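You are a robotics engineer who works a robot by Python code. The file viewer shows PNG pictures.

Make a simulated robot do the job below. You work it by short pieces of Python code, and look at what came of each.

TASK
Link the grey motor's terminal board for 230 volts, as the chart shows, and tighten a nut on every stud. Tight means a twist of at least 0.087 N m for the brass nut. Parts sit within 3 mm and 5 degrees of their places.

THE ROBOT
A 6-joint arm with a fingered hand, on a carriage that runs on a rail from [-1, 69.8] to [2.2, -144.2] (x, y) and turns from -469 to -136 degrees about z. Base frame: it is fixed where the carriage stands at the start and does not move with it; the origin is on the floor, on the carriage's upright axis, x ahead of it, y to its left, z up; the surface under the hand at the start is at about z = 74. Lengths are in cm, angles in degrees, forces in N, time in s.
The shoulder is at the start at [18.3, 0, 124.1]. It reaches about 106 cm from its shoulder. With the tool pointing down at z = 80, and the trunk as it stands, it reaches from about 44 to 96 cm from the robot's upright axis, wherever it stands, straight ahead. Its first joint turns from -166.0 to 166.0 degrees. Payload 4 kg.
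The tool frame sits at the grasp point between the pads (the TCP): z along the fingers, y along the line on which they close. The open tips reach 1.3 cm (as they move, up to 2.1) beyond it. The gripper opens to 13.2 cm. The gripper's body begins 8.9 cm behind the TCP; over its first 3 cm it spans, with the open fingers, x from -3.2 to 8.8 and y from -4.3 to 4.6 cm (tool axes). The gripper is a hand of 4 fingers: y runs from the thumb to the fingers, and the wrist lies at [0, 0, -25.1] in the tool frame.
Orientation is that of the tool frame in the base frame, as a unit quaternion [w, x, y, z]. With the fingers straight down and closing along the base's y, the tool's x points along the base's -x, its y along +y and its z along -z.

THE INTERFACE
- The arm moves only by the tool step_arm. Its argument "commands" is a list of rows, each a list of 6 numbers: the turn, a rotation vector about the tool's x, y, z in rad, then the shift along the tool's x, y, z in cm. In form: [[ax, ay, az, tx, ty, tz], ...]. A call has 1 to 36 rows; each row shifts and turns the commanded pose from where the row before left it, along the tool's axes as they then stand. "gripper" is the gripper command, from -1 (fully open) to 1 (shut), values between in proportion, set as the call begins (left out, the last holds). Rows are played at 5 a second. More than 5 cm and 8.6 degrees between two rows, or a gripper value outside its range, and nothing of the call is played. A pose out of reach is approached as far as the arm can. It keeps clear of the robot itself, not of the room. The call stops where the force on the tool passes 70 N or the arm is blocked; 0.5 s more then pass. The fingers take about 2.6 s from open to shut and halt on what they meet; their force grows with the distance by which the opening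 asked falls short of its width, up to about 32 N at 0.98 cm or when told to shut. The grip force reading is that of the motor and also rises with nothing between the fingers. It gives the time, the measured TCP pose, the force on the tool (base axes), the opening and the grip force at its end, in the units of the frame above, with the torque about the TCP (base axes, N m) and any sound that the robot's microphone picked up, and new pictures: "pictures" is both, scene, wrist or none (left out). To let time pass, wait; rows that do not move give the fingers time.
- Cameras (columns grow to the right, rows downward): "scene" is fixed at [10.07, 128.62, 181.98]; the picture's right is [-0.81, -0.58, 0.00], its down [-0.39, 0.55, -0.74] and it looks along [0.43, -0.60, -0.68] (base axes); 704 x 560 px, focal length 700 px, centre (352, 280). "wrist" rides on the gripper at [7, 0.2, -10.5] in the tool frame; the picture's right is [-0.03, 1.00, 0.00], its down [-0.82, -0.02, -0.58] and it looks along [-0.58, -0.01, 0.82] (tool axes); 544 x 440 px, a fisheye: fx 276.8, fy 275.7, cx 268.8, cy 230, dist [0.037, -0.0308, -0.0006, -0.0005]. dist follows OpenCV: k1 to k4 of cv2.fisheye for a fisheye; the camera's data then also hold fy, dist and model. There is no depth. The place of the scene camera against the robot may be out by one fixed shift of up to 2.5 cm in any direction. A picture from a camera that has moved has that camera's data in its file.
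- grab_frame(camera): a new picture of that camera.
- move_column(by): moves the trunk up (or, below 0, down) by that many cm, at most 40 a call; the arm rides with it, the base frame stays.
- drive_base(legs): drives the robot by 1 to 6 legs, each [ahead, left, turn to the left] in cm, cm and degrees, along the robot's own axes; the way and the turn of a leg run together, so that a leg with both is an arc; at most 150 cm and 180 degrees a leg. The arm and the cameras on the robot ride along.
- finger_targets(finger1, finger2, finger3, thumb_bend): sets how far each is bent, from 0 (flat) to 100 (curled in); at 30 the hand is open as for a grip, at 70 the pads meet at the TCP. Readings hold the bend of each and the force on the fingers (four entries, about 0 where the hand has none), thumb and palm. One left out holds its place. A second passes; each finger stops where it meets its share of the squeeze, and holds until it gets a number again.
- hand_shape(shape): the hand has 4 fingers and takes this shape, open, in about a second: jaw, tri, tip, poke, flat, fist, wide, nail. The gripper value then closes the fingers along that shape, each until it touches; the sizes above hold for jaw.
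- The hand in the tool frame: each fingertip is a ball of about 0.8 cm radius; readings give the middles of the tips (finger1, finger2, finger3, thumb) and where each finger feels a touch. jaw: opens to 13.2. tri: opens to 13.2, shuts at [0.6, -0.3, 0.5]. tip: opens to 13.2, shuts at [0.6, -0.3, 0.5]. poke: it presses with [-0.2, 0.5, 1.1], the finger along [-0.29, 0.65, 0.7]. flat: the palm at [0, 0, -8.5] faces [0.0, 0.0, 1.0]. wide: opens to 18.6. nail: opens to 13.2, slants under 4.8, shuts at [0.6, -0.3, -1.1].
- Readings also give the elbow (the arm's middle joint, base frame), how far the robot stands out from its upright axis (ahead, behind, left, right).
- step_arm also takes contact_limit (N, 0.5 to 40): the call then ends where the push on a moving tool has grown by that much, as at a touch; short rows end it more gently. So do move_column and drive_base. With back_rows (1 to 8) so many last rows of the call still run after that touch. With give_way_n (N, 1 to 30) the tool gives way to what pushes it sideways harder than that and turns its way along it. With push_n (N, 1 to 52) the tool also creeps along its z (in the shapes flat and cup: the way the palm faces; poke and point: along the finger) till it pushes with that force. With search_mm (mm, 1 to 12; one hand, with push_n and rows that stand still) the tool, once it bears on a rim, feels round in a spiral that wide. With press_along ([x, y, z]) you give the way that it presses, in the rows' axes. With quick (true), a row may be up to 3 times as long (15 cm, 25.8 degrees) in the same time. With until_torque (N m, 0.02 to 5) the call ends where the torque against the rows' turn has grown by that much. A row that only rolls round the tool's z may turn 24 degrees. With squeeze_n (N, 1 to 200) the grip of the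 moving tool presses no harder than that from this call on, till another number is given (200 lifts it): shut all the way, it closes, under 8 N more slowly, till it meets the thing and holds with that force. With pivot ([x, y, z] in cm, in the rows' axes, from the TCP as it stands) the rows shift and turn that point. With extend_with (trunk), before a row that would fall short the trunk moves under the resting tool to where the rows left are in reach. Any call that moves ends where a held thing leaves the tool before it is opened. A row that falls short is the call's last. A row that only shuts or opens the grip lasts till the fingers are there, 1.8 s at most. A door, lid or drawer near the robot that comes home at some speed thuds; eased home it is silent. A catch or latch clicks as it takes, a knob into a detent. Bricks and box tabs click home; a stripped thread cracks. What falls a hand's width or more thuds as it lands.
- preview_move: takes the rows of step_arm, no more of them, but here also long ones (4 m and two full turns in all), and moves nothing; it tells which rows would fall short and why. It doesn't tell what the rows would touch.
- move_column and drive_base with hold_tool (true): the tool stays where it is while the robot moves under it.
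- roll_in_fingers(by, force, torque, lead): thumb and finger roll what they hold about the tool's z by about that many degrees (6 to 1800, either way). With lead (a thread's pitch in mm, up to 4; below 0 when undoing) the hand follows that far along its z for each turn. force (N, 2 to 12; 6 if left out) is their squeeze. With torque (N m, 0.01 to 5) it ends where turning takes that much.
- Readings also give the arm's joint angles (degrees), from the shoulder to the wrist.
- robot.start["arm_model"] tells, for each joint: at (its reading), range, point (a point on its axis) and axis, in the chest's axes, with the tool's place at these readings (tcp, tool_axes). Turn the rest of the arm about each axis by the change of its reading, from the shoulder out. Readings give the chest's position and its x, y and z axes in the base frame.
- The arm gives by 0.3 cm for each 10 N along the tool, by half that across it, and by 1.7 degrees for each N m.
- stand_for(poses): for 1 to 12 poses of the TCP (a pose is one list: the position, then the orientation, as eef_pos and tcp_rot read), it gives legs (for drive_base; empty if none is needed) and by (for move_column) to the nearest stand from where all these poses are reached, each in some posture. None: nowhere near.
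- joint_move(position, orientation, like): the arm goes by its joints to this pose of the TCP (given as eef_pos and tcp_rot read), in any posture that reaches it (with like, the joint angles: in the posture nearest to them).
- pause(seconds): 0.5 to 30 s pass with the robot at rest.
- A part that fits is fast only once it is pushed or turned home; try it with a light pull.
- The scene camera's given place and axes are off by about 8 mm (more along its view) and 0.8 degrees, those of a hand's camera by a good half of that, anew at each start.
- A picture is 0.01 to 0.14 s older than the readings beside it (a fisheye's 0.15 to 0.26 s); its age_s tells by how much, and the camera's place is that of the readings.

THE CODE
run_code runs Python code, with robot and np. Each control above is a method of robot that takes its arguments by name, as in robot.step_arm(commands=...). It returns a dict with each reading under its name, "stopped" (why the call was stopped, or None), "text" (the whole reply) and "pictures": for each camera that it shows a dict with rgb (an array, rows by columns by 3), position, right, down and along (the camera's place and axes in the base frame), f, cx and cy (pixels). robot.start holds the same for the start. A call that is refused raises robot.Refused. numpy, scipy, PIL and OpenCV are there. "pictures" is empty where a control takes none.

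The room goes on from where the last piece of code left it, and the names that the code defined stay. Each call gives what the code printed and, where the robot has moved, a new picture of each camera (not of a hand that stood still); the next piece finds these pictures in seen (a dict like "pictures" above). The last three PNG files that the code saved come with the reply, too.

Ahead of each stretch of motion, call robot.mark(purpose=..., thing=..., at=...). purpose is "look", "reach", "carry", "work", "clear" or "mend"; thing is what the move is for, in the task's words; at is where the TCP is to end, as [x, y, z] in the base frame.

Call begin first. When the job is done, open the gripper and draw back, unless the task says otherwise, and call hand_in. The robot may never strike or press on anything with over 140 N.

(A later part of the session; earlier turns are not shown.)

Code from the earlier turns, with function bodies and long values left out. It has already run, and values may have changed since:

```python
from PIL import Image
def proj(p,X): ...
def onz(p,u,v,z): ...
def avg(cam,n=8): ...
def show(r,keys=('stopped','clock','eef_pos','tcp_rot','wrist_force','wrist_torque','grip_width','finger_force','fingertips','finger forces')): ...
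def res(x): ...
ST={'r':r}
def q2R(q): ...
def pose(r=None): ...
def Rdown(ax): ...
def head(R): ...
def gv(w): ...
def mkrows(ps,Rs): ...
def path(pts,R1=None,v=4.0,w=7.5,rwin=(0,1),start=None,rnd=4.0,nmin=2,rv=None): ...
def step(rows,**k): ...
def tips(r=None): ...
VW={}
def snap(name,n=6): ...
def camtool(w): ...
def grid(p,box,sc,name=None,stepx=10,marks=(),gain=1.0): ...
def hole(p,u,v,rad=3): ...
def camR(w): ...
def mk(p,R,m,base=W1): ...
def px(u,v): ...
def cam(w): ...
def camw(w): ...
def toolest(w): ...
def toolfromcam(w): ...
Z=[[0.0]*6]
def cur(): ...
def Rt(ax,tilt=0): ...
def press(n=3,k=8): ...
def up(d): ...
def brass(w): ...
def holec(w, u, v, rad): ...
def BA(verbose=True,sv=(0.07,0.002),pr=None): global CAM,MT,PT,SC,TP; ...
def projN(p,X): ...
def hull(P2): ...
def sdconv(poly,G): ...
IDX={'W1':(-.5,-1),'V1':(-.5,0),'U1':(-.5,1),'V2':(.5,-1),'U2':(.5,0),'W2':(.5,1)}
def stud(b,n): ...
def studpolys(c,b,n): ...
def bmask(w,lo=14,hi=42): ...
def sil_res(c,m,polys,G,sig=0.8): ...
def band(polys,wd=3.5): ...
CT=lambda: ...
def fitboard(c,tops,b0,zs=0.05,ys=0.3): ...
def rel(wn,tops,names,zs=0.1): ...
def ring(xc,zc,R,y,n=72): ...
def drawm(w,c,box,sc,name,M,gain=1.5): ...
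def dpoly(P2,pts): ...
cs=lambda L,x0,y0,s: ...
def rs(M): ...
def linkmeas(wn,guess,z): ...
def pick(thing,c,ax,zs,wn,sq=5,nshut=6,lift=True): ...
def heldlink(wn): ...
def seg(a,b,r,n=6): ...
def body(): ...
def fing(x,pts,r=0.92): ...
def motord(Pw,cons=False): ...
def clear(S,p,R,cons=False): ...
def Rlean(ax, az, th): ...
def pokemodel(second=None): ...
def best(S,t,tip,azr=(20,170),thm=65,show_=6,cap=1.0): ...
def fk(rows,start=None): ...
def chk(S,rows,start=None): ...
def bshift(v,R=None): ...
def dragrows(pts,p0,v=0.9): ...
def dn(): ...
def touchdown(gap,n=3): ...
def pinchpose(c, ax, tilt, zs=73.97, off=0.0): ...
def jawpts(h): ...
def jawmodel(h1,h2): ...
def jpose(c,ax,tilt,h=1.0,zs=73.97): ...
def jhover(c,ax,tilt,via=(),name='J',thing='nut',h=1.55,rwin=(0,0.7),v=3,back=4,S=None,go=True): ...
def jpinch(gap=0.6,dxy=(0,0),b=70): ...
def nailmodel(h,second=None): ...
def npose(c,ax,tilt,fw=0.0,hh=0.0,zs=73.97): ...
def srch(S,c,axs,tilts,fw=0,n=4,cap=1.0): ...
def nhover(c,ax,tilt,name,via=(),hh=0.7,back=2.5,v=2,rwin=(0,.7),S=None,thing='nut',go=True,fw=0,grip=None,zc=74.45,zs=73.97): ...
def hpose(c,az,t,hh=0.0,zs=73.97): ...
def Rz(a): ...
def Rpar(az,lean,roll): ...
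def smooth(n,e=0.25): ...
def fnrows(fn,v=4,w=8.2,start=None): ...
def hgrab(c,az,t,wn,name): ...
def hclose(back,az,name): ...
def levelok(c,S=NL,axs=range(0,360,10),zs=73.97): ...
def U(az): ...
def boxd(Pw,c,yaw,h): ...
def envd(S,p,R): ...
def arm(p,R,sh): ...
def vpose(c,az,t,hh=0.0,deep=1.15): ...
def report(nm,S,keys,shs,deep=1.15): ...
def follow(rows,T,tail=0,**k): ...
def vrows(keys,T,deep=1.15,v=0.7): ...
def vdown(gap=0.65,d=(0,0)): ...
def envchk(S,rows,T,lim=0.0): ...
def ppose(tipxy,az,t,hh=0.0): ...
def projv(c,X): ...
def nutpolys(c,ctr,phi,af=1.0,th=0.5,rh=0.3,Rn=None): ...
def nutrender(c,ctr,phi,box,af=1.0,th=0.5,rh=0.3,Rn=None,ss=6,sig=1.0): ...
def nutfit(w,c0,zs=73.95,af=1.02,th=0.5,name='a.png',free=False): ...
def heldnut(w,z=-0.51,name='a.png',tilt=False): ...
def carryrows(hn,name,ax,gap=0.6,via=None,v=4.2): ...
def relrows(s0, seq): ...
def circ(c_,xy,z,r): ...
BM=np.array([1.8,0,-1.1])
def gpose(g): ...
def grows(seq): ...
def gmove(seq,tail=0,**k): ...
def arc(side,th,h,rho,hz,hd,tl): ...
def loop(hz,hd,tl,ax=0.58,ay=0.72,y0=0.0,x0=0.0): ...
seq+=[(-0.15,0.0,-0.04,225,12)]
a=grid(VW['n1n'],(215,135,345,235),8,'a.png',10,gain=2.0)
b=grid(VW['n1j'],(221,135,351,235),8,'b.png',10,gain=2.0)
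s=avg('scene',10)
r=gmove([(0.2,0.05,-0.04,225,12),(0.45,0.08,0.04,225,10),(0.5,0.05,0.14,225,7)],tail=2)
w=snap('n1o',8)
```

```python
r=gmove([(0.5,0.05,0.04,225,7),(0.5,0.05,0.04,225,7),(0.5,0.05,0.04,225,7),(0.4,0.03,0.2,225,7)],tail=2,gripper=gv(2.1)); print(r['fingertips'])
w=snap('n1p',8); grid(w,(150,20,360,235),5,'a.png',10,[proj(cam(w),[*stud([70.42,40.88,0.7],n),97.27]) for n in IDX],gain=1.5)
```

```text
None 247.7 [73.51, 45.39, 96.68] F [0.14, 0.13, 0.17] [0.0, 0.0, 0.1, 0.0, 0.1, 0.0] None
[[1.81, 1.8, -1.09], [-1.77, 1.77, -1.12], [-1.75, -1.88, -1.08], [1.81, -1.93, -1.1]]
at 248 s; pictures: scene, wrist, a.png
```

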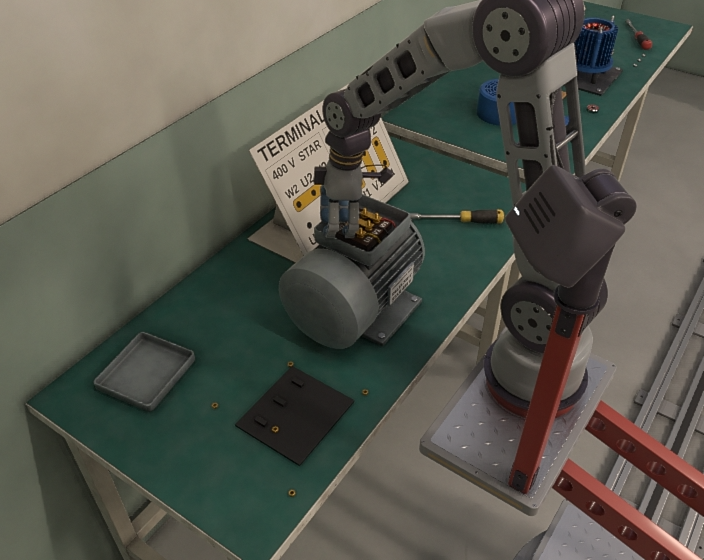

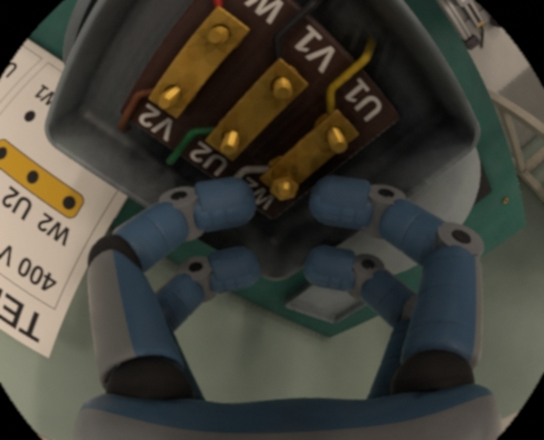

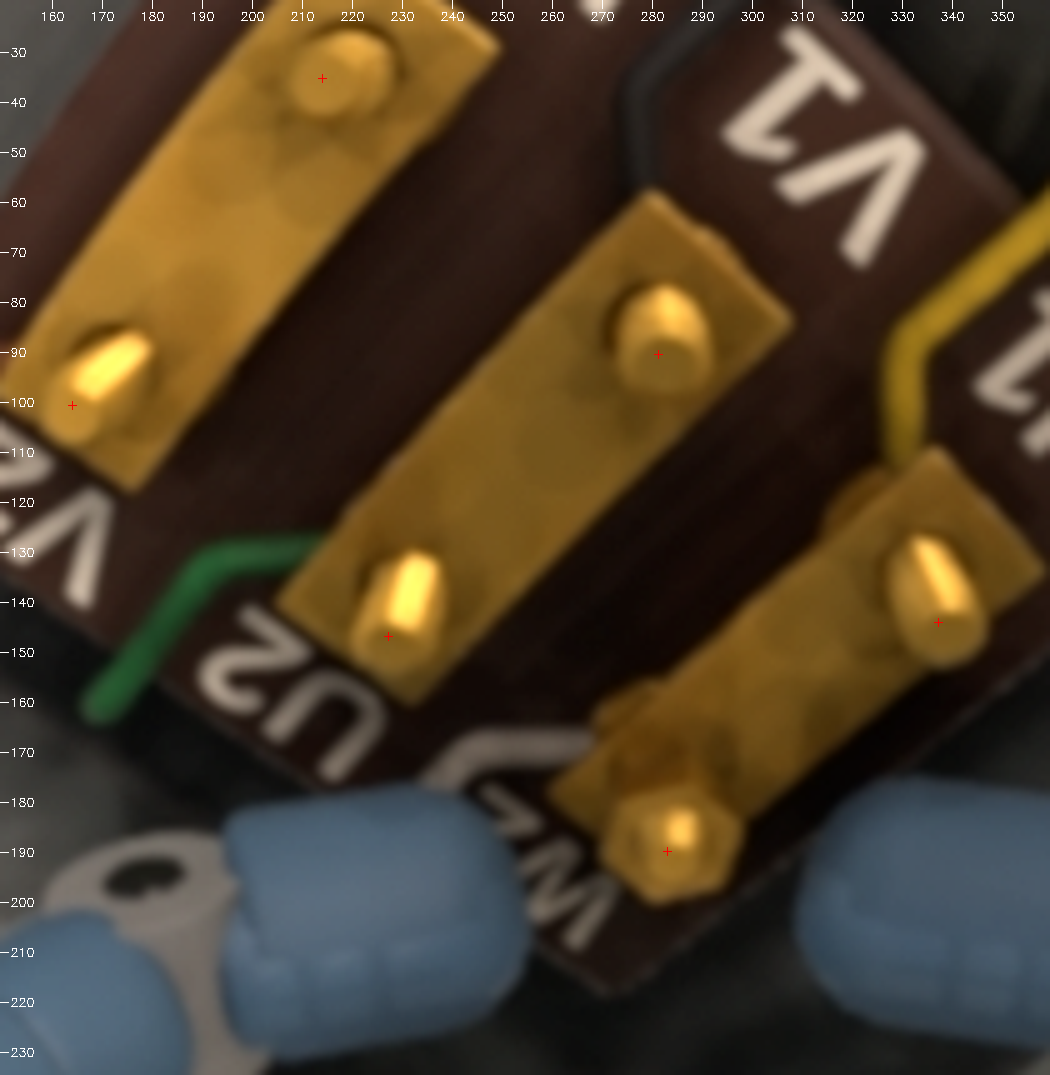

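```python
def gmeas(wn,tops,name,zs=0.5):
    w=VW[wn]; c_=cam(w); x,e=fitboard(c_,tops,[70.45,40.88,0.7,97.27],zs=zs,ys=0.15); p,R=toolfromcam(w)
    bm=p+R.apply(BM); ex=R.apply([1,0,0]); hd=np.degrees(np.arctan2(ex[1],ex[0]))%360; tl=np.degrees(np.arcsin(-ex[2]))
    d=Rdown(hd).inv().apply(np.r_[stud(x,name),x[3]]-bm); g=np.array([d[0],d[1],d[2],hd,tl]); print('board',x,e.round(1),'\n g',g,'cmd',ST.get('g')); return g,x
tops={'W1':(214.5,36),'V1':(282.3,92.5),'U1':(338.3,147.7),'V2':(164,103),'U2':(228,149.3),'W2':(284.3,193)}
g,x=gmeas('n1p',tops,'W2')
w=VW['n1p']; c_=cam(w)
# link corners in two views -> level
for z in(96.1,96.2,96.3,96.4):
    P=[onz(c_,u,v,z)[:2] for u,v in[(259,178),(337,108.7),(358.5,133.5),(205,140.5),(231.5,161),(280,57),(308.5,84)]]
    print(z,[np.round(p-stud(x,n),2).tolist() for p,n in zip(P,['W2','U1','U1','U2','U2','V1','V1'])])
ims=[]
for dz in(0.15,0.25,0.35):
    ims.append(grid(w,(262,166,304,210),9,None,10,nutpolys(c_,np.r_[stud(x,'W2'),x[3]-dz-0.25],208+30,1.02,0.5)[:2],2.0))
Image.fromarray(np.hstack(ims)).save('b.png')
```

```text
board [70.423 40.939  0.616 97.424] [-0.   1.4  0.8  0.7  1.5 -1.8 -0.5 -0.6 -0.9  0.5 -0.9 -0.3 -0.6  0.3] 
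 g [  0.441   0.054   0.103 224.798   7.176] cmd [  0.4    0.03   0.2  225.     7.  ]
96.1 [[0.81, -0.65], [-0.8, -0.64], [-0.78, 0.77], [0.92, -0.68], [0.94, 0.74], [-0.7, -0.74], [-0.7, 0.69]]
96.2 [[0.76, -0.69], [-0.8, -0.68], [-0.79, 0.71], [0.87, -0.69], [0.89, 0.71], [-0.7, -0.75], [-0.71, 0.67]]
96.3 [[0.71, -0.73], [-0.81, -0.72], [-0.79, 0.66], [0.82, -0.7], [0.84, 0.69], [-0.71, -0.76], [-0.71, 0.64]]
96.4 [[0.66, -0.77], [-0.82, -0.76], [-0.8, 0.61], [0.77, -0.71], [0.79, 0.66], [-0.72, -0.77], [-0.72, 0.62]]
at 248 s; pictures: b.png
```

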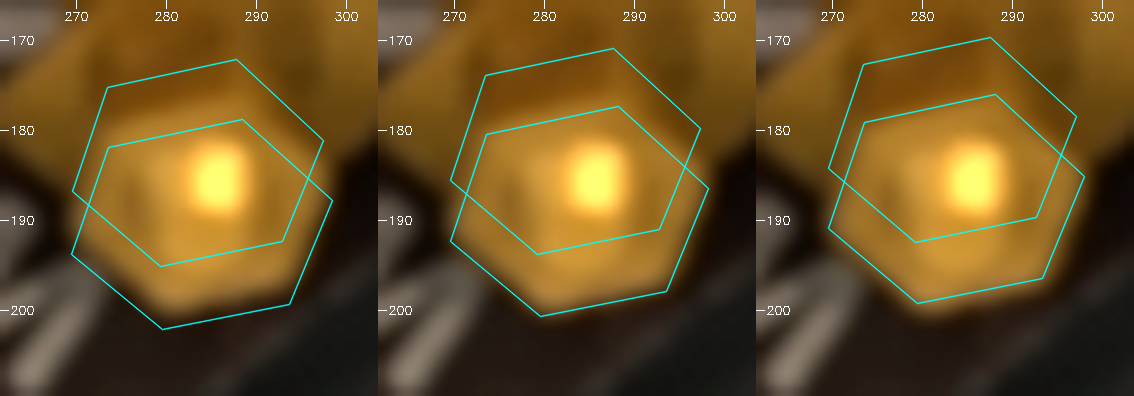

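```python
ST['g']=np.array([0.42,0.05,0.12,225,7.0])
robot.mark(purpose='work',thing='nut',at=pose()[0].tolist())
L=loop(0.13,225,7,ax=0.66,ay=0.76)
seq=[(0.55,0,0.13,225,7)]+L[5:]+L*3+L[:4]+[(0.45,0.0,0.13,225,7)]
r=gmove(seq,tail=2,gripper=gv(0.95)); print(r['fingertips'])
w=snap('n1q',8); a=grid(w,(250,155,315,220),8,None,10,gain=2.0); b=grid(VW['n1p'],(250,155,315,220),8,None,10,gain=2.0)
Image.fromarray(np.hstack([b,a])).save('a.png')
```

```text
None 255.0 [73.46, 45.33, 96.62] F [0.14, 0.45, 0.14] [0.3, 0.1, 0.0, 0.0, 0.0, 0.0] None
[[1.79, 1.09, -1.22], [-1.78, 1.31, -1.12], [-1.72, -1.16, -1.11], [1.94, -1.34, -1.11]]
at 255 s; pictures: scene, wrist, a.png
```

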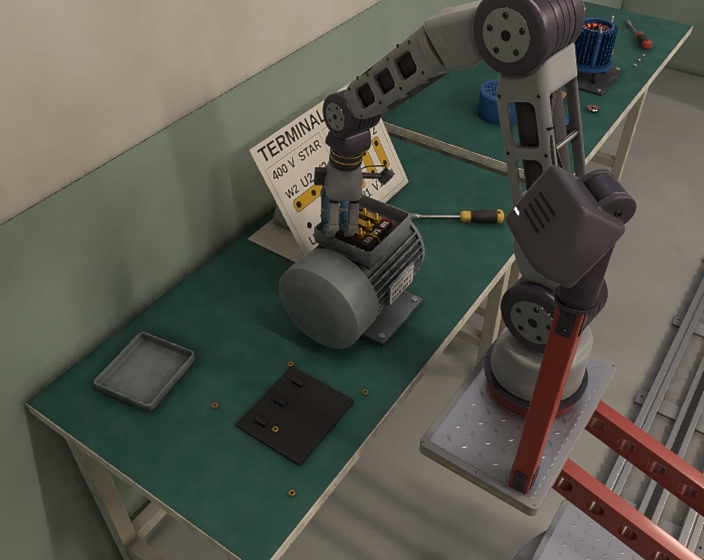

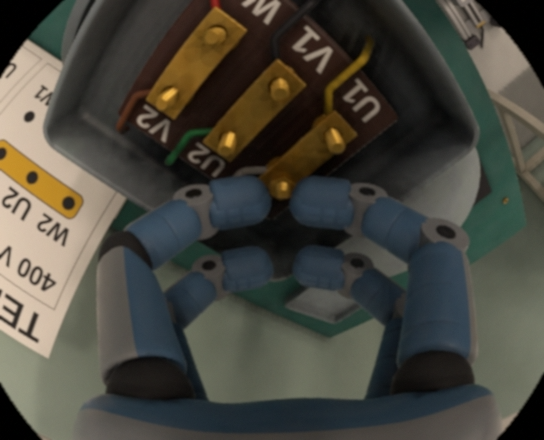

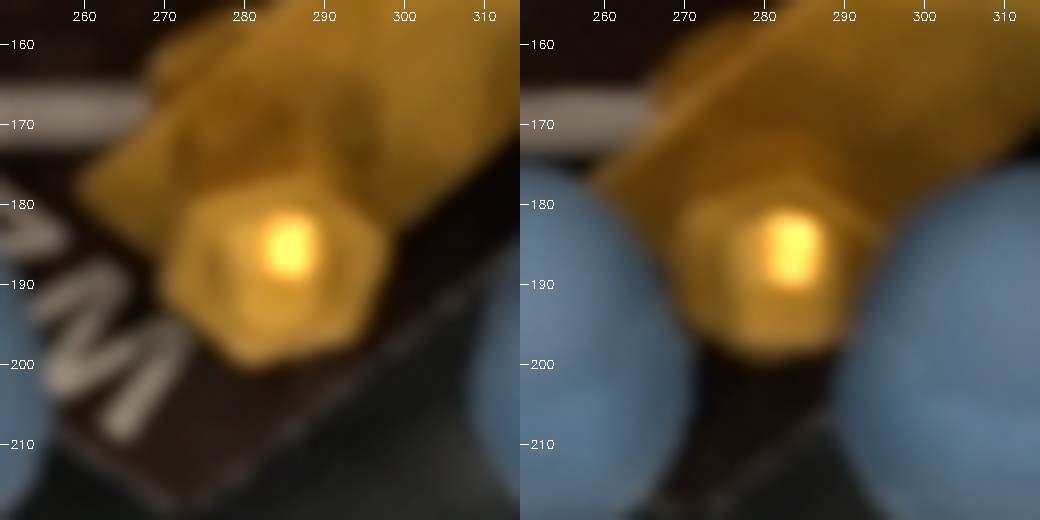

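```python
L=loop(0.11,225,7,ax=0.66,ay=0.76)
seq=L[5:]+L*3+L[:4]+[(0.45,0.0,0.11,225,7)]
r=gmove(seq,tail=2); print(r['fingertips'])
w=snap('n1r',8); a=grid(w,(250,155,315,220),8,None,10,gain=2.0); b=grid(VW['n1q'],(250,155,315,220),8,None,10,gain=2.0)
Image.fromarray(np.hstack([b,a])).save('a.png')
```

```text
None 262.1 [73.5, 45.39, 96.49] F [-0.18, 0.35, -0.2] [0.0, 0.0, 0.0, 0.0, 0.0, 0.0] None
[[1.77, 1.08, -1.13], [-1.78, 1.31, -1.12], [-1.72, -1.16, -1.11], [1.74, -1.33, -1.09]]
at 262 s; pictures: scene, wrist, a.png
```

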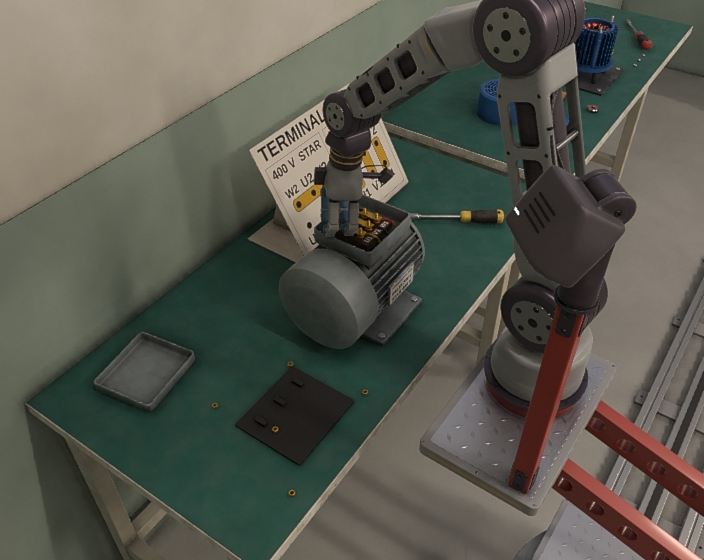

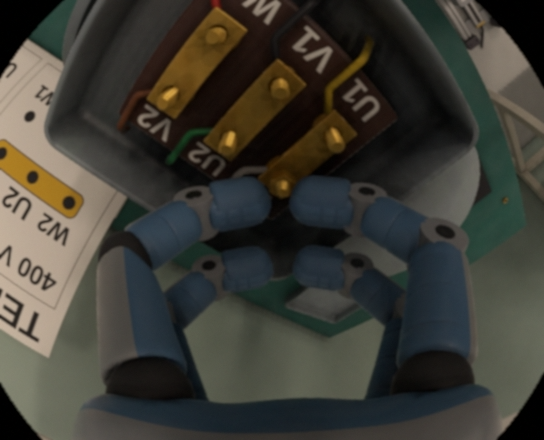

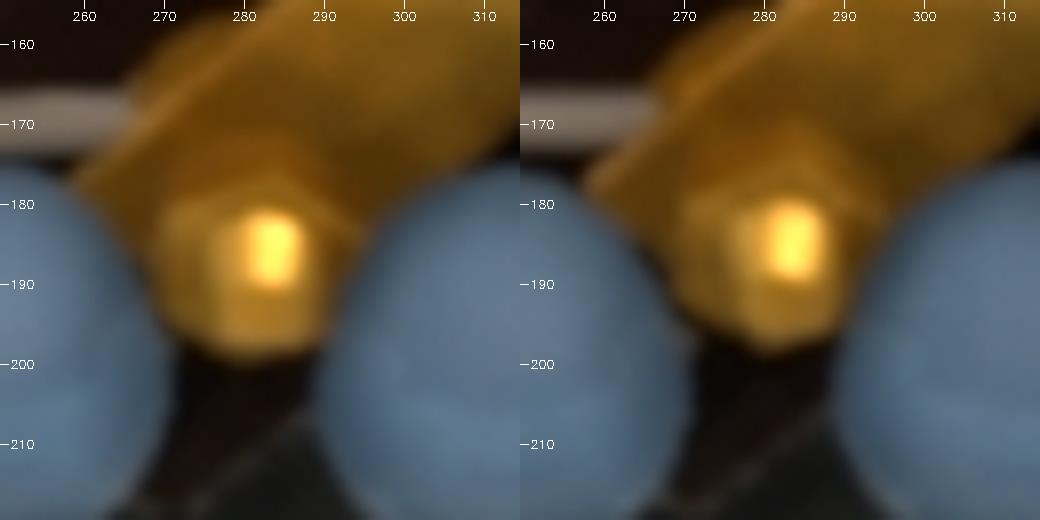

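```python
def tq(n=6,piv=None):
    T=[];F=[]
    for i in range(n):
        r=robot.pause(seconds=0.5); T.append(r['wrist_torque']); F.append(r['mean force'])
    ST['r']=r; T=np.mean(T,0); F=np.mean(F,0); R=pose()[1]; d=R.apply(BM if piv is None else piv)/100
    tz=T[2]-np.cross(d,F)[2]; print('torque about the stud %.3f (TCP %.3f)'%(tz,T[2]),'F',F.round(1),r['finger forces'],r['fingertips'][0],r['fingertips'][3],r.get('touch')); return tz
def heading():
    ex=pose()[1].apply([1,0,0]); return np.degrees(np.arctan2(ex[1],ex[0]))%360
def turnrows(ang,stepd=8,lead=0.1):
    R=gpose(ST['g'])[1]; d=R.inv().apply([0,0,-1.]); n=int(np.ceil(abs(ang)/stepd)); a=ang/n
    return [[*map(float,d*np.radians(a)),*map(float,d*lead*a/360)]]*n
r=gmove([(0.2,0.03,0.08,229,7),(0.0,0.05,0.06,233,7)])
r=step(Z*3,gripper=1,squeeze_n=12); show(r); print(r.get('touch'),r.get('mean force'))
w=snap('n1s',8); grid(w,(250,160,315,225),10,'a.png',10,gain=2.0)
```

```text
None 263.0 [73.08, 45.28, 96.55] F [0.0, 0.2, 0.3] [0.2, 0.0, 0.0, 0.0, 0.0, 0.1] None
stopped: None | clock: 264.1 | eef_pos: [73.09, 45.3, 96.58] | tcp_rot: [0.058, -0.443, 0.894, 0.025] | wrist_force: [0.3, 0.1, 2.1] | wrist_torque: [-0.08, 0.0, -0.02] | grip_width: 0.22 | finger_force: 11.4 | fingertips: [[1.78, 1.07, -1.04], [-1.78, 0.62, -1.18], [-1.84, -0.56, -1.24], [1.8, -0.92, -1.18]] | finger forces: [10.8, 0.0, 0.0, 0.0, 10.8, 0.0]
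[[2.1, 0.56, -0.43], None, None, [1.84, -0.52, -0.58]] [0.17, 0.05, 1.22]
at 264 s; pictures: scene, wrist, a.png
```

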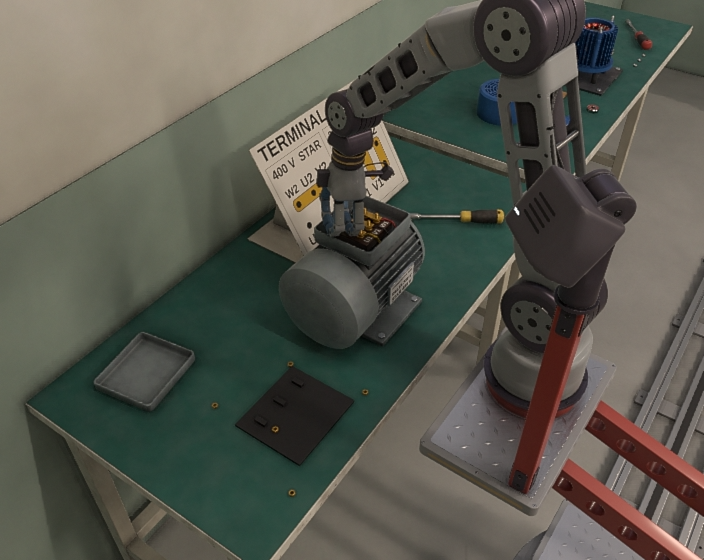

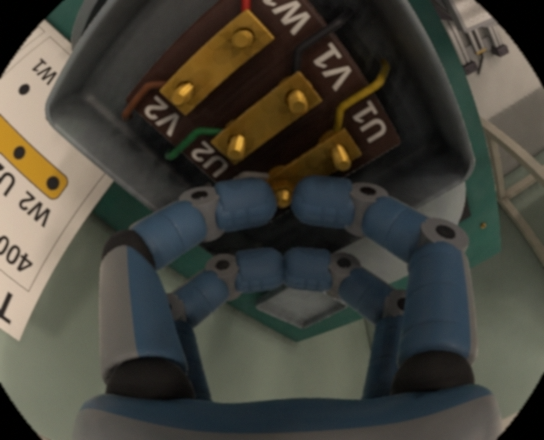

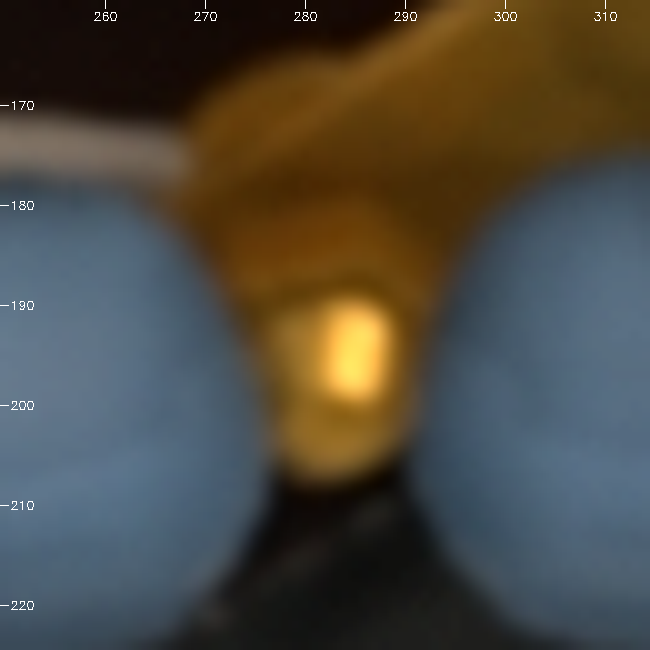

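```python
h0=heading()
r=step(turnrows(32,5.4),pivot=BM.tolist(),until_torque=0.11); show(r); print(r['text'].split('\n')[-1],h0,heading())
tz=tq(4)
w=snap('n1t',8); grid(w,(250,160,315,225),10,'a.png',10,gain=2.0)
```

```text
stopped: None | clock: 265.8 | eef_pos: [73.6, 44.31, 96.62] | tcp_rot: [0.061, -0.179, 0.982, 0.008] | wrist_force: [1.8, 0.5, 2.3] | wrist_torque: [-0.04, 0.08, 0.03] | grip_width: 0.19 | finger_force: 11.6 | fingertips: [[1.78, 1.07, -1.04], [-1.78, 0.62, -1.18], [-1.84, -0.56, -1.24], [1.91, -1.06, -1.1]] | finger forces: [10.0, 0.1, 0.1, 0.0, 11.3, 0.0]
chest axes: [[1.0, 0.0001, 0.0], [-0.0001, 1.0, 0.0], [0.0, 0.0, 1.0]] 232.74362740945162 200.6828007441514
torque about the stud 0.005 (TCP 0.010) F [1.8 0.4 2.7] [11.3, 0.1, 0.0, 0.0, 12.3, 0.0] [1.78, 1.07, -1.04] [1.91, -1.06, -1.1] [[2.09, 0.47, -0.39], None, None, [1.93, -0.44, -0.53]]
at 268 s; pictures: scene, wrist, a.png
```

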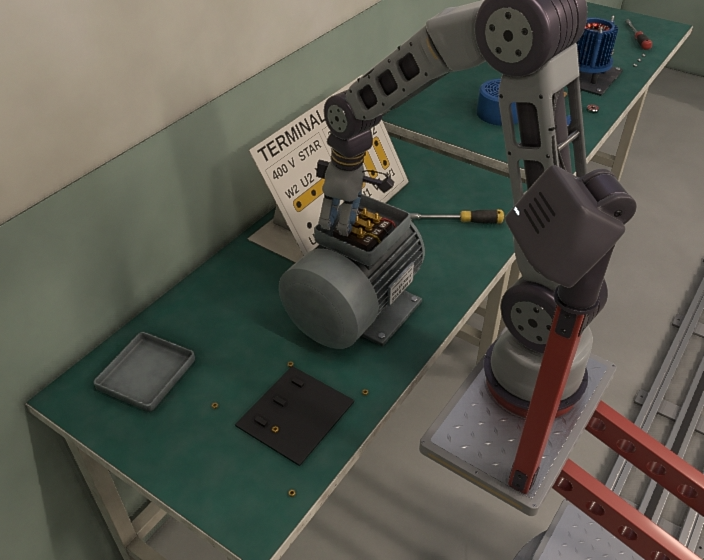

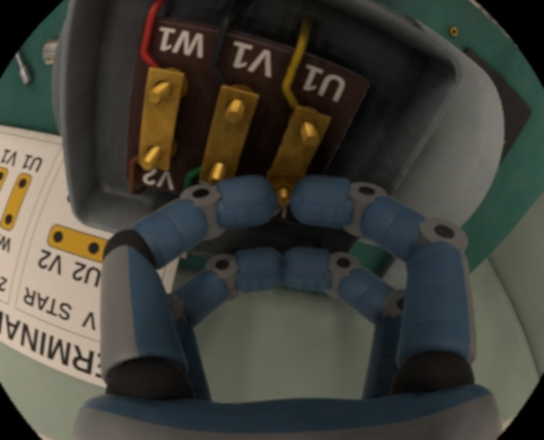

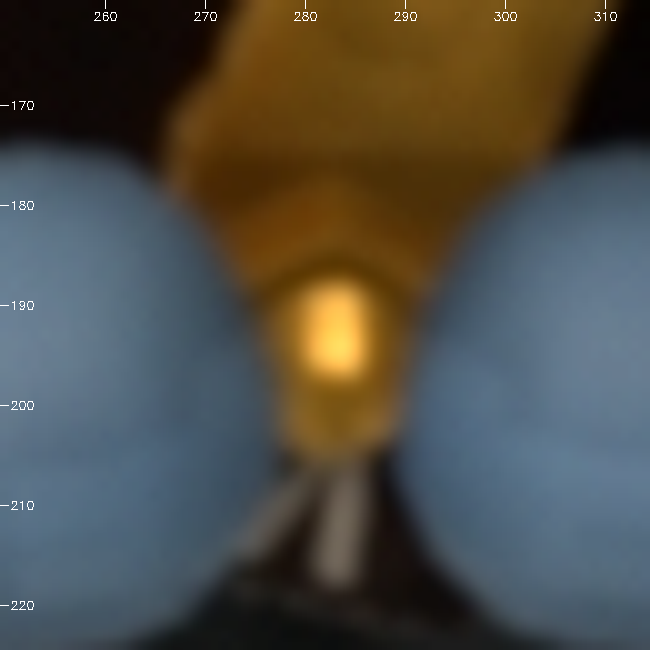

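```python
ST['g']=np.array([0.08,0.04,0.05,200.7,7.0])
L=loop(0.09,225,7,ax=0.88,ay=0.72)
seq=[(0.08,0.04,0.05,200.7,7),(0.1,0.0,0.07,208.8,7),(0.3,0,0.09,217,7),(0.7,0,0.09,225,7)]+L[5:]+L*2+L[:4]+[(0.55,0.0,0.09,225,7)]
r=gmove(seq,tail=2,gripper=gv(1.0)); print(r['fingertips'])
w=snap('n1u',8); a=grid(w,(250,155,315,220),8,None,10,gain=2.0); b=grid(VW['n1r'],(250,155,315,220),8,None,10,gain=2.0)
Image.fromarray(np.hstack([b,a])).save('a.png')
```

```text
None 274.8 [73.55, 45.4, 96.63] F [-0.24, 0.14, -0.17] [0.1, 0.0, 0.1, 0.0, 0.0, 0.1] None
[[1.82, 1.18, -1.06], [-1.78, 1.27, -1.11], [-1.8, -1.22, -1.13], [1.76, -1.32, -1.07]]
at 275 s; pictures: scene, wrist, a.png
```

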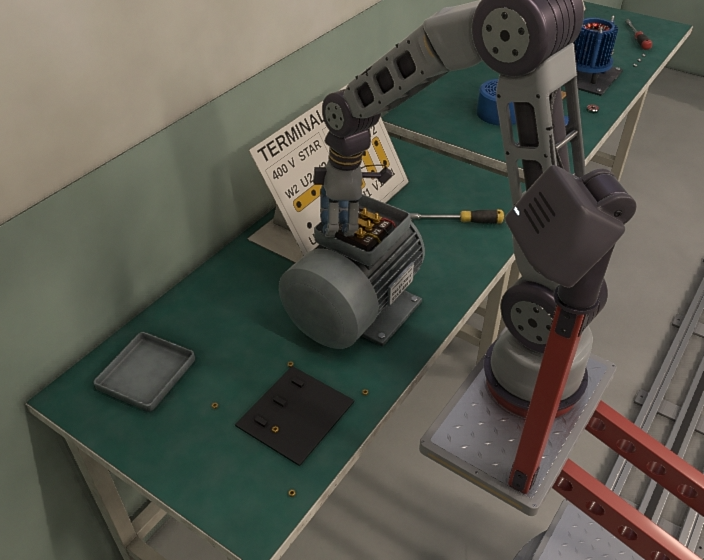

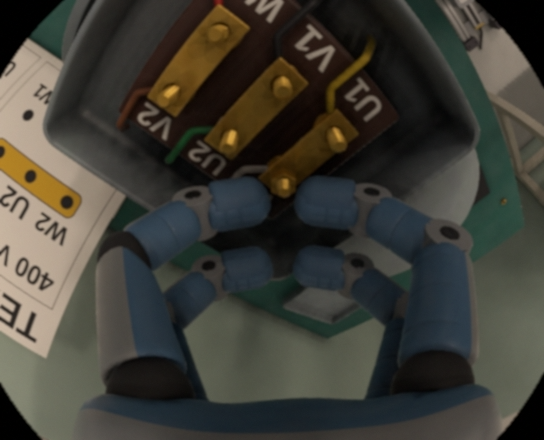

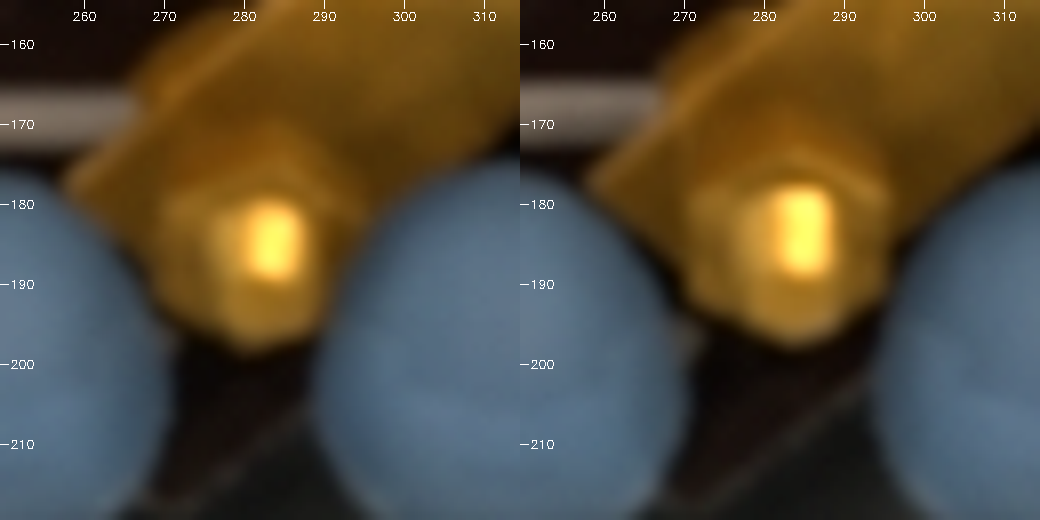

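```python
r=gmove([(0.2,0.02,0.04,225,7),(0.0,0.03,0.0,225,7)],contact_limit=4)
r=step(Z*2,gripper=1,squeeze_n=12); print(r['finger forces'],r['touch'],r['wrist_force'])
h0=heading()
r=step(turnrows(25,4.2),pivot=BM.tolist(),until_torque=0.11); show(r); print(h0,heading())
tz=tq(4)
w=snap('n1v',8); grid(w,(250,160,315,225),10,'a.png',10,gain=2.0)
```

```text
None 275.5 [73.15, 45.09, 96.39] F [0.2, -0.1, -0.4] [0.1, 0.0, 0.1, 0.0, 0.1, 0.0] None
[5.5, 0.0, 0.1, 0.0, 5.2, 0.0] [[1.94, 0.52, -0.49], None, None, [1.95, -0.5, -0.57]] [0.0, 0.2, 1.7]
stopped: None | clock: 278.3 | eef_pos: [73.59, 44.38, 96.58] | tcp_rot: [0.062, -0.175, 0.983, 0.01] | wrist_force: [-1.8, 1.5, 4.1] | wrist_torque: [-0.04, 0.07, -0.01] | grip_width: 0.25 | finger_force: 4.9 | fingertips: [[1.78, 0.98, -1.02], [-1.76, 0.71, -1.24], [-1.73, -0.61, -1.22], [1.8, -1.01, -1.06]] | finger forces: [7.2, 0.1, 0.0, 0.0, 5.6, 0.0]
225.12704504996174 200.19622030651465
torque about the stud 0.020 (TCP 0.023) F [ 0.3 -0.   3.3] [6.2, 0.0, 0.1, 0.1, 6.6, 0.0] [1.78, 0.98, -1.02] [1.82, -1.11, -1.16] [[1.73, 0.49, -0.53], None, None, [1.92, -0.48, -0.46]]
at 280 s; pictures: scene, wrist, a.png
```

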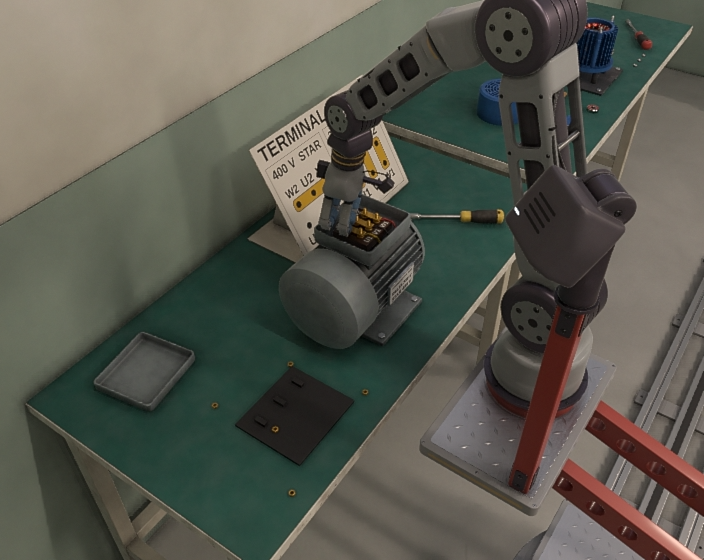

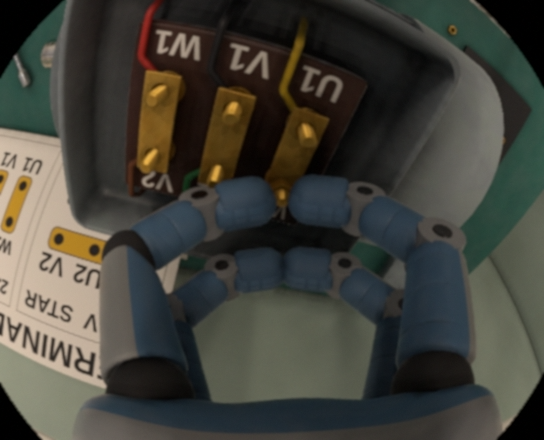

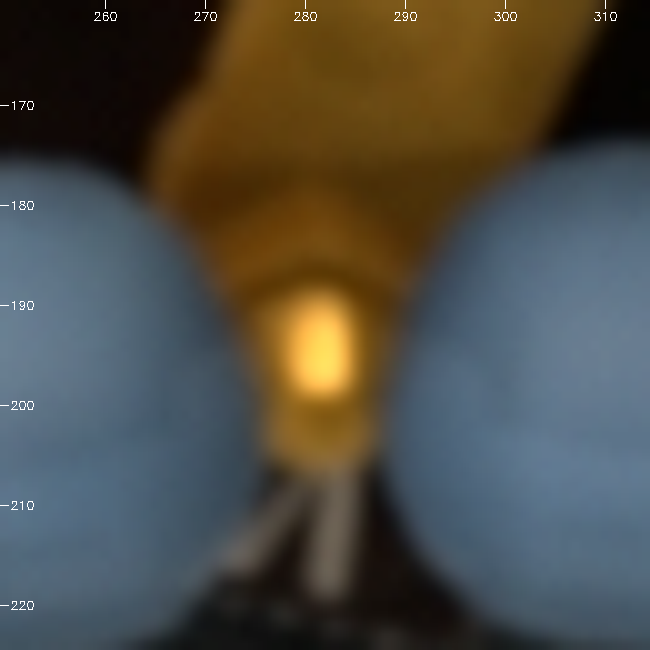

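```python
ST['g']=np.array([0.04,0.0,0.0,200.2,7.0])
L=loop(0.06,225,7,ax=0.82,ay=0.68)
seq=[(0.04,0.0,0.0,200.2,7),(0.1,0.0,0.04,208.5,7),(0.3,0,0.06,216.8,7),(0.7,0,0.06,225,7)]+L[5:]+L*2+L[:4]+[(0.55,0.0,0.06,225,7)]
r=gmove(seq,tail=2,gripper=gv(1.0)); print(r['fingertips'])
w=snap('n1w',8); a=grid(w,(250,155,315,220),8,None,10,gain=2.0); b=grid(VW['n1u'],(250,155,315,220),8,None,10,gain=2.0)
Image.fromarray(np.hstack([b,a])).save('a.png')
```

```text
None 287.3 [73.53, 45.41, 96.62] F [-0.35, 0.4, -0.22] [0.0, 0.1, 0.0, 0.0, 0.1, 0.0] None
[[1.79, 1.16, -1.07], [-1.84, 1.33, -1.1], [-1.8, -1.35, -1.17], [1.85, -1.28, -1.06]]
at 287 s; pictures: scene, wrist, a.png
```

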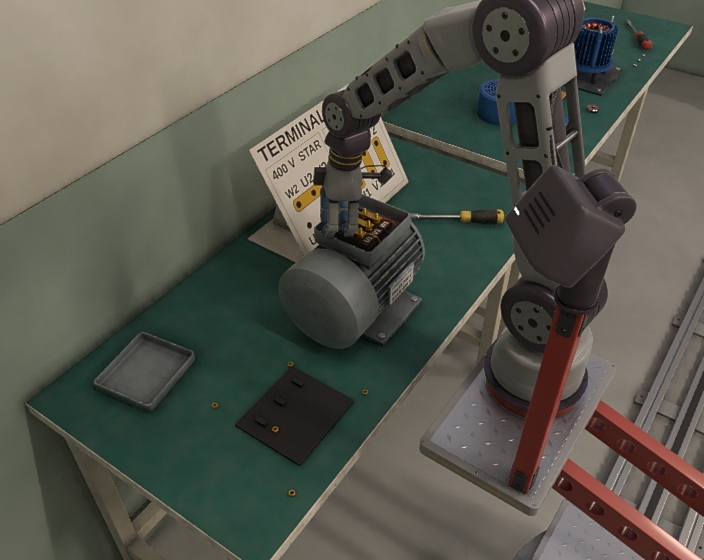

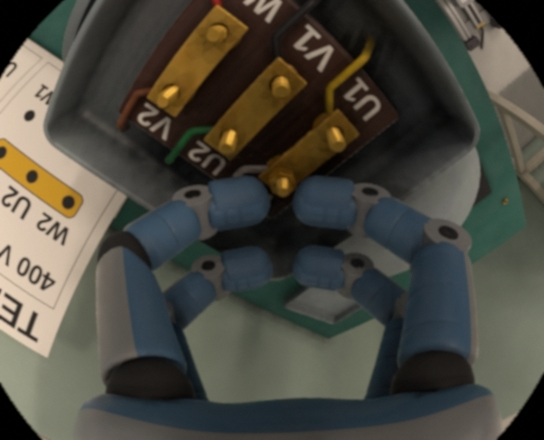

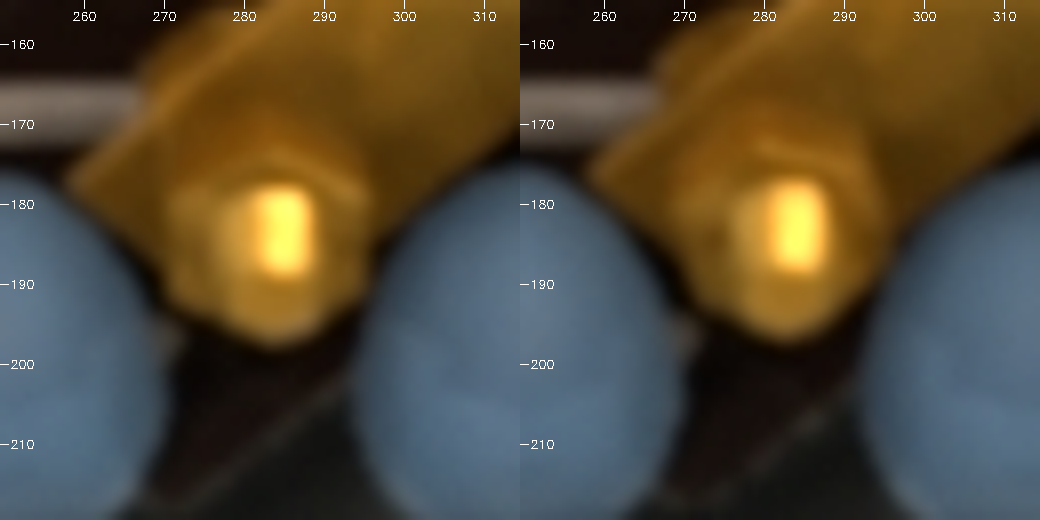

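```python
r=gmove([(0.25,0.02,0.05,232.5,7),(0.0,0.03,0.02,240,7)],contact_limit=4)
r=step(Z*3,gripper=1,squeeze_n=12); print(r['finger forces'],r['touch'],r['wrist_force'])
h0=heading()
r=step(turnrows(39,4.4),pivot=BM.tolist(),until_torque=0.11); show(r); print(h0,heading())
tz=tq(4)
w=snap('n1x',8); grid(w,(250,160,315,225),10,'a.png',10,gain=2.0)
```

```text
None 288.2 [72.92, 45.33, 96.47] F [-0.4, -0.4, -0.7] [0.0, 0.0, 0.1, 0.1, 0.0, 0.1] None
[5.2, 0.0, 0.1, 0.0, 4.9, 0.0] [[2.02, 0.49, -0.49], None, None, [1.91, -0.55, -0.46]] [-0.8, 0.3, 2.0]
stopped: None | clock: 292.0 | eef_pos: [73.55, 44.27, 96.59] | tcp_rot: [0.061, -0.182, 0.981, 0.007] | wrist_force: [0.8, -2.4, 2.6] | wrist_torque: [-0.04, 0.02, 0.13] | grip_width: 0.16 | finger_force: 12.1 | fingertips: [[1.85, 0.96, -1.0], [-1.84, 0.63, -1.22], [-1.8, -0.62, -1.17], [1.94, -0.97, -1.08]] | finger forces: [10.6, 0.1, 0.1, 0.0, 14.5, 0.0]
239.78865232936835 201.05063884998654
torque about the stud 0.077 (TCP 0.125) F [ 0.8 -2.4  3.2] [10.5, 0.0, 0.0, 0.0, 14.5, 0.0] [1.85, 0.96, -1.0] [1.94, -0.97, -1.08] [[1.7, 0.57, -0.42], None, None, [2.12, -0.45, -0.36]]
at 294 s; pictures: scene, wrist, a.png
```

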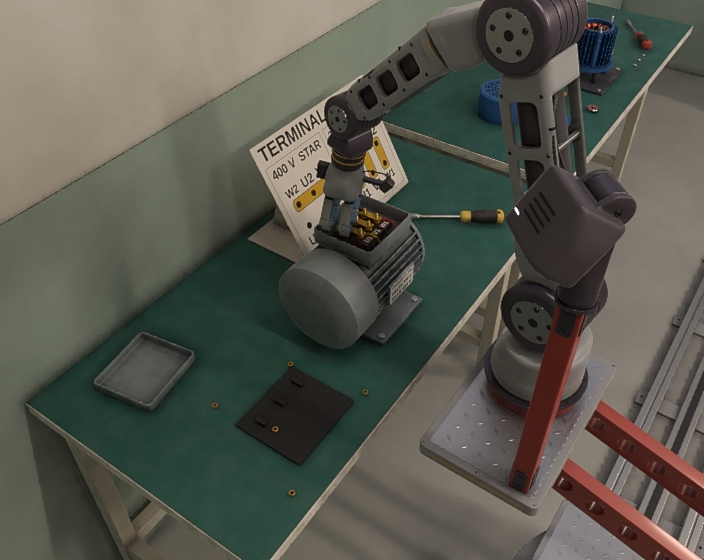

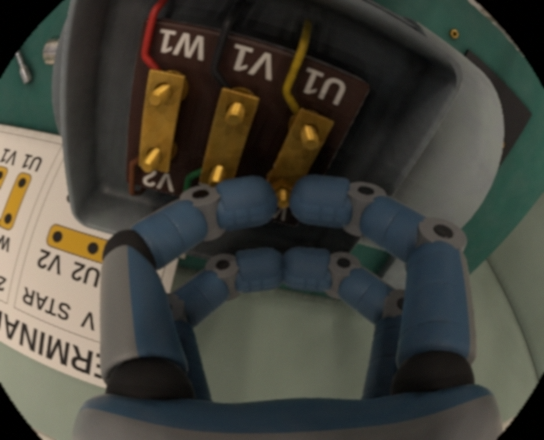

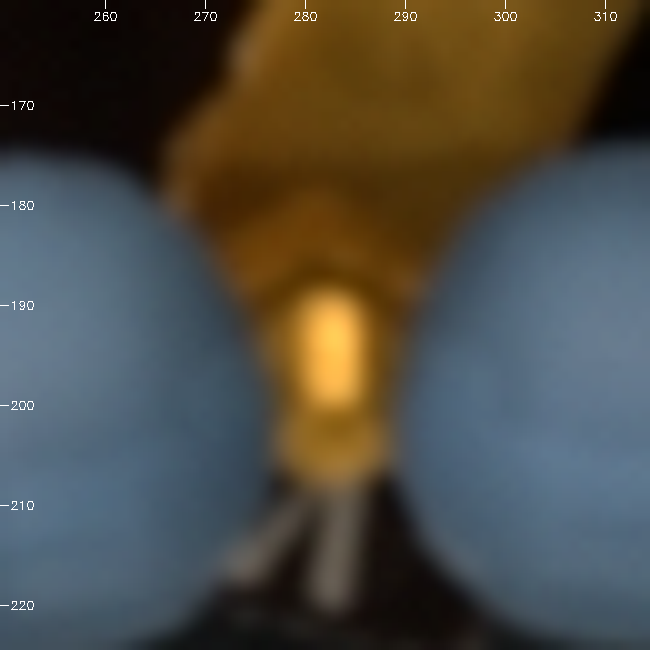

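```python
r=step(Z*4,gripper=1,squeeze_n=22); show(r); print(r['touch'])
tz=tq(4)
w=snap('n1y',8); a=grid(w,(255,165,310,220),9,None,10,gain=2.2); b=grid(VW['n1x'],(255,165,310,220),9,None,10,gain=2.2)
Image.fromarray(np.hstack([b,a])).save('a.png')
```

```text
stopped: None | clock: 294.9 | eef_pos: [73.55, 44.28, 96.59] | tcp_rot: [0.061, -0.182, 0.981, 0.005] | wrist_force: [1.4, -2.1, 3.0] | wrist_torque: [-0.05, 0.07, 0.07] | grip_width: 0.09 | finger_force: 22.0 | fingertips: [[1.85, 0.96, -1.0], [-1.79, 0.51, -1.32], [-1.83, -0.48, -1.25], [1.94, -0.97, -1.08]] | finger forces: [18.4, 0.0, 0.0, 0.0, 22.8, 0.0]
[[1.68, 0.51, -0.26], None, None, [2.14, -0.52, -0.37]]
torque about the stud 0.057 (TCP 0.103) F [ 0.3 -2.4  3.4] [18.4, 0.0, 0.0, 0.0, 22.7, 0.1] [1.85, 0.96, -1.0] [1.94, -0.97, -1.08] [[1.71, 0.5, -0.41], None, None, [2.14, -0.51, -0.4]]
at 297 s; pictures: scene, wrist, a.png
```

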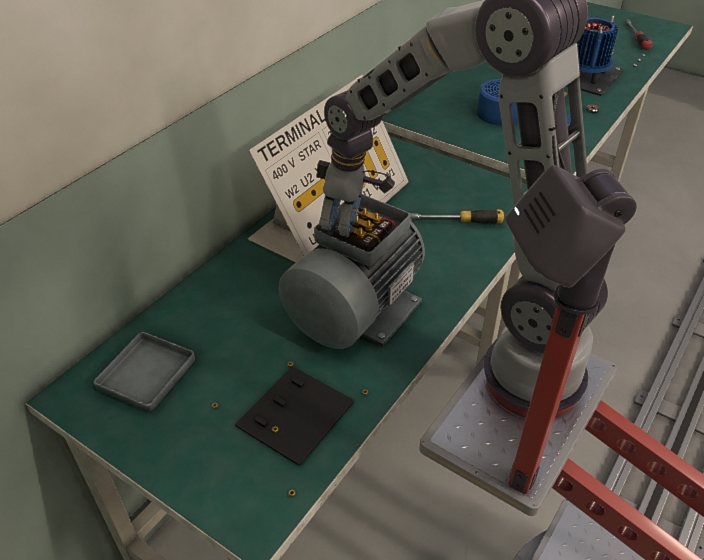

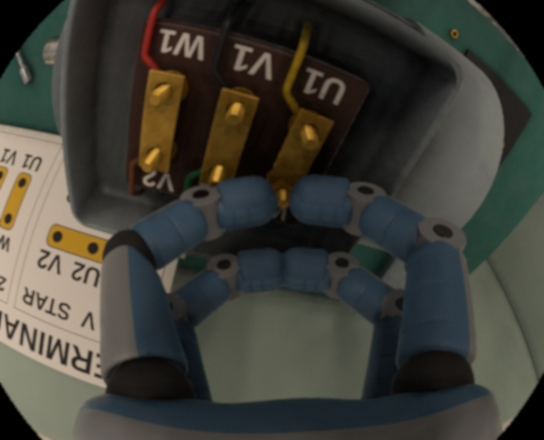

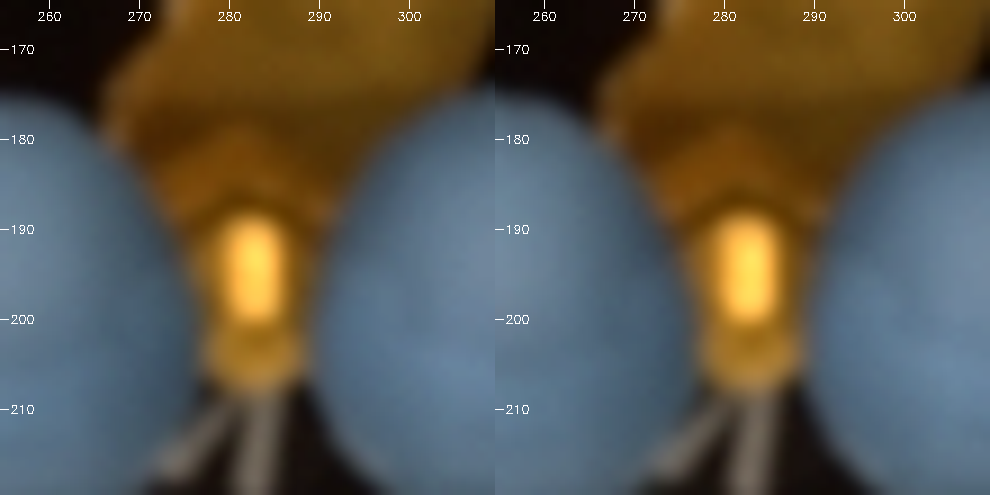

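```python
def tzof(r):
    R=q2R(r['tcp_rot']); d=R.apply(BM)/100; F=np.array(r.get('mean force') or r['wrist_force']); return r['wrist_torque'][2]-np.cross(d,F)[2]
def grip(sq=22):
    rs=[step(Z*2,gripper=1,squeeze_n=sq)]; ts=[]
    for i in range(6):
        r=step(Z*2); ts.append(tzof(r))
        if min(r['finger forces'][0],r['finger forces'][4])>0.7*sq and i>=1: break
    print('grip',r['finger forces'],r['touch'],r['mean force'],np.round(ts,3),r['clock']); return float(np.mean(ts[-2:]))
ST['g']=np.array([0.05,0.0,0.01,201.0,7.0])
seq=[(0.05,0,0.01,201,7)]+[(0.03,0.02,hz,201+8*i,7) for i,hz in zip(range(1,7),(0.06,0.1,0.1,0.1,0.06,0.02))]
r=gmove(seq,tail=1,gripper=gv(1.0))
w=snap('n1z',8)
t0=grip(22)
h0=heading()
r=step(turnrows(46,3),pivot=BM.tolist(),until_torque=float(np.clip(0.12-t0,0.04,0.13))); show(r); print(h0,heading())
tz=tq(4)
w=snap('n1A',8); a=grid(w,(255,165,310,220),9,None,10,gain=2.2); b=grid(VW['n1z'],(255,165,310,220),9,None,10,gain=2.2)
Image.fromarray(np.hstack([b,a])).save('a.png')
```

```text
None 300.0 [72.42, 45.51, 96.56] F [-0.5, 0.2, 1.1] [0.0, 0.1, 0.0, 0.0, 0.1, 0.0] None
grip [17.1, 0.0, 0.1, 0.1, 18.5, 0.1] [[1.85, 0.45, -0.33], None, None, [2.06, -0.65, -0.42]] [0.47, 0.44, 2.43] [0.024 0.075] 302.9
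stopped: None | clock: 307.7 | eef_pos: [73.52, 44.44, 96.6] | tcp_rot: [0.061, -0.199, 0.978, 0.007] | wrist_force: [1.7, -0.6, 4.0] | wrist_torque: [-0.07, 0.06, 0.09] | grip_width: 0.1 | finger_force: 22.2 | fingertips: [[1.71, 1.11, -0.99], [-1.71, 0.46, -1.29], [-1.78, -0.46, -1.14], [1.92, -1.1, -1.11]] | finger forces: [21.9, 0.1, 0.0, 0.0, 23.6, 0.0]
248.65865708390422 203.04012179642953
torque about the stud 0.059 (TCP 0.060) F [1.4 0.5 4. ] [22.0, 0.0, 0.1, 0.0, 23.3, 0.1] [1.71, 1.11, -0.99] [1.82, -1.06, -1.04] [[1.88, 0.61, -0.25], None, None, [1.93, -0.7, -0.28]]
at 310 s; pictures: scene, wrist, a.png
```

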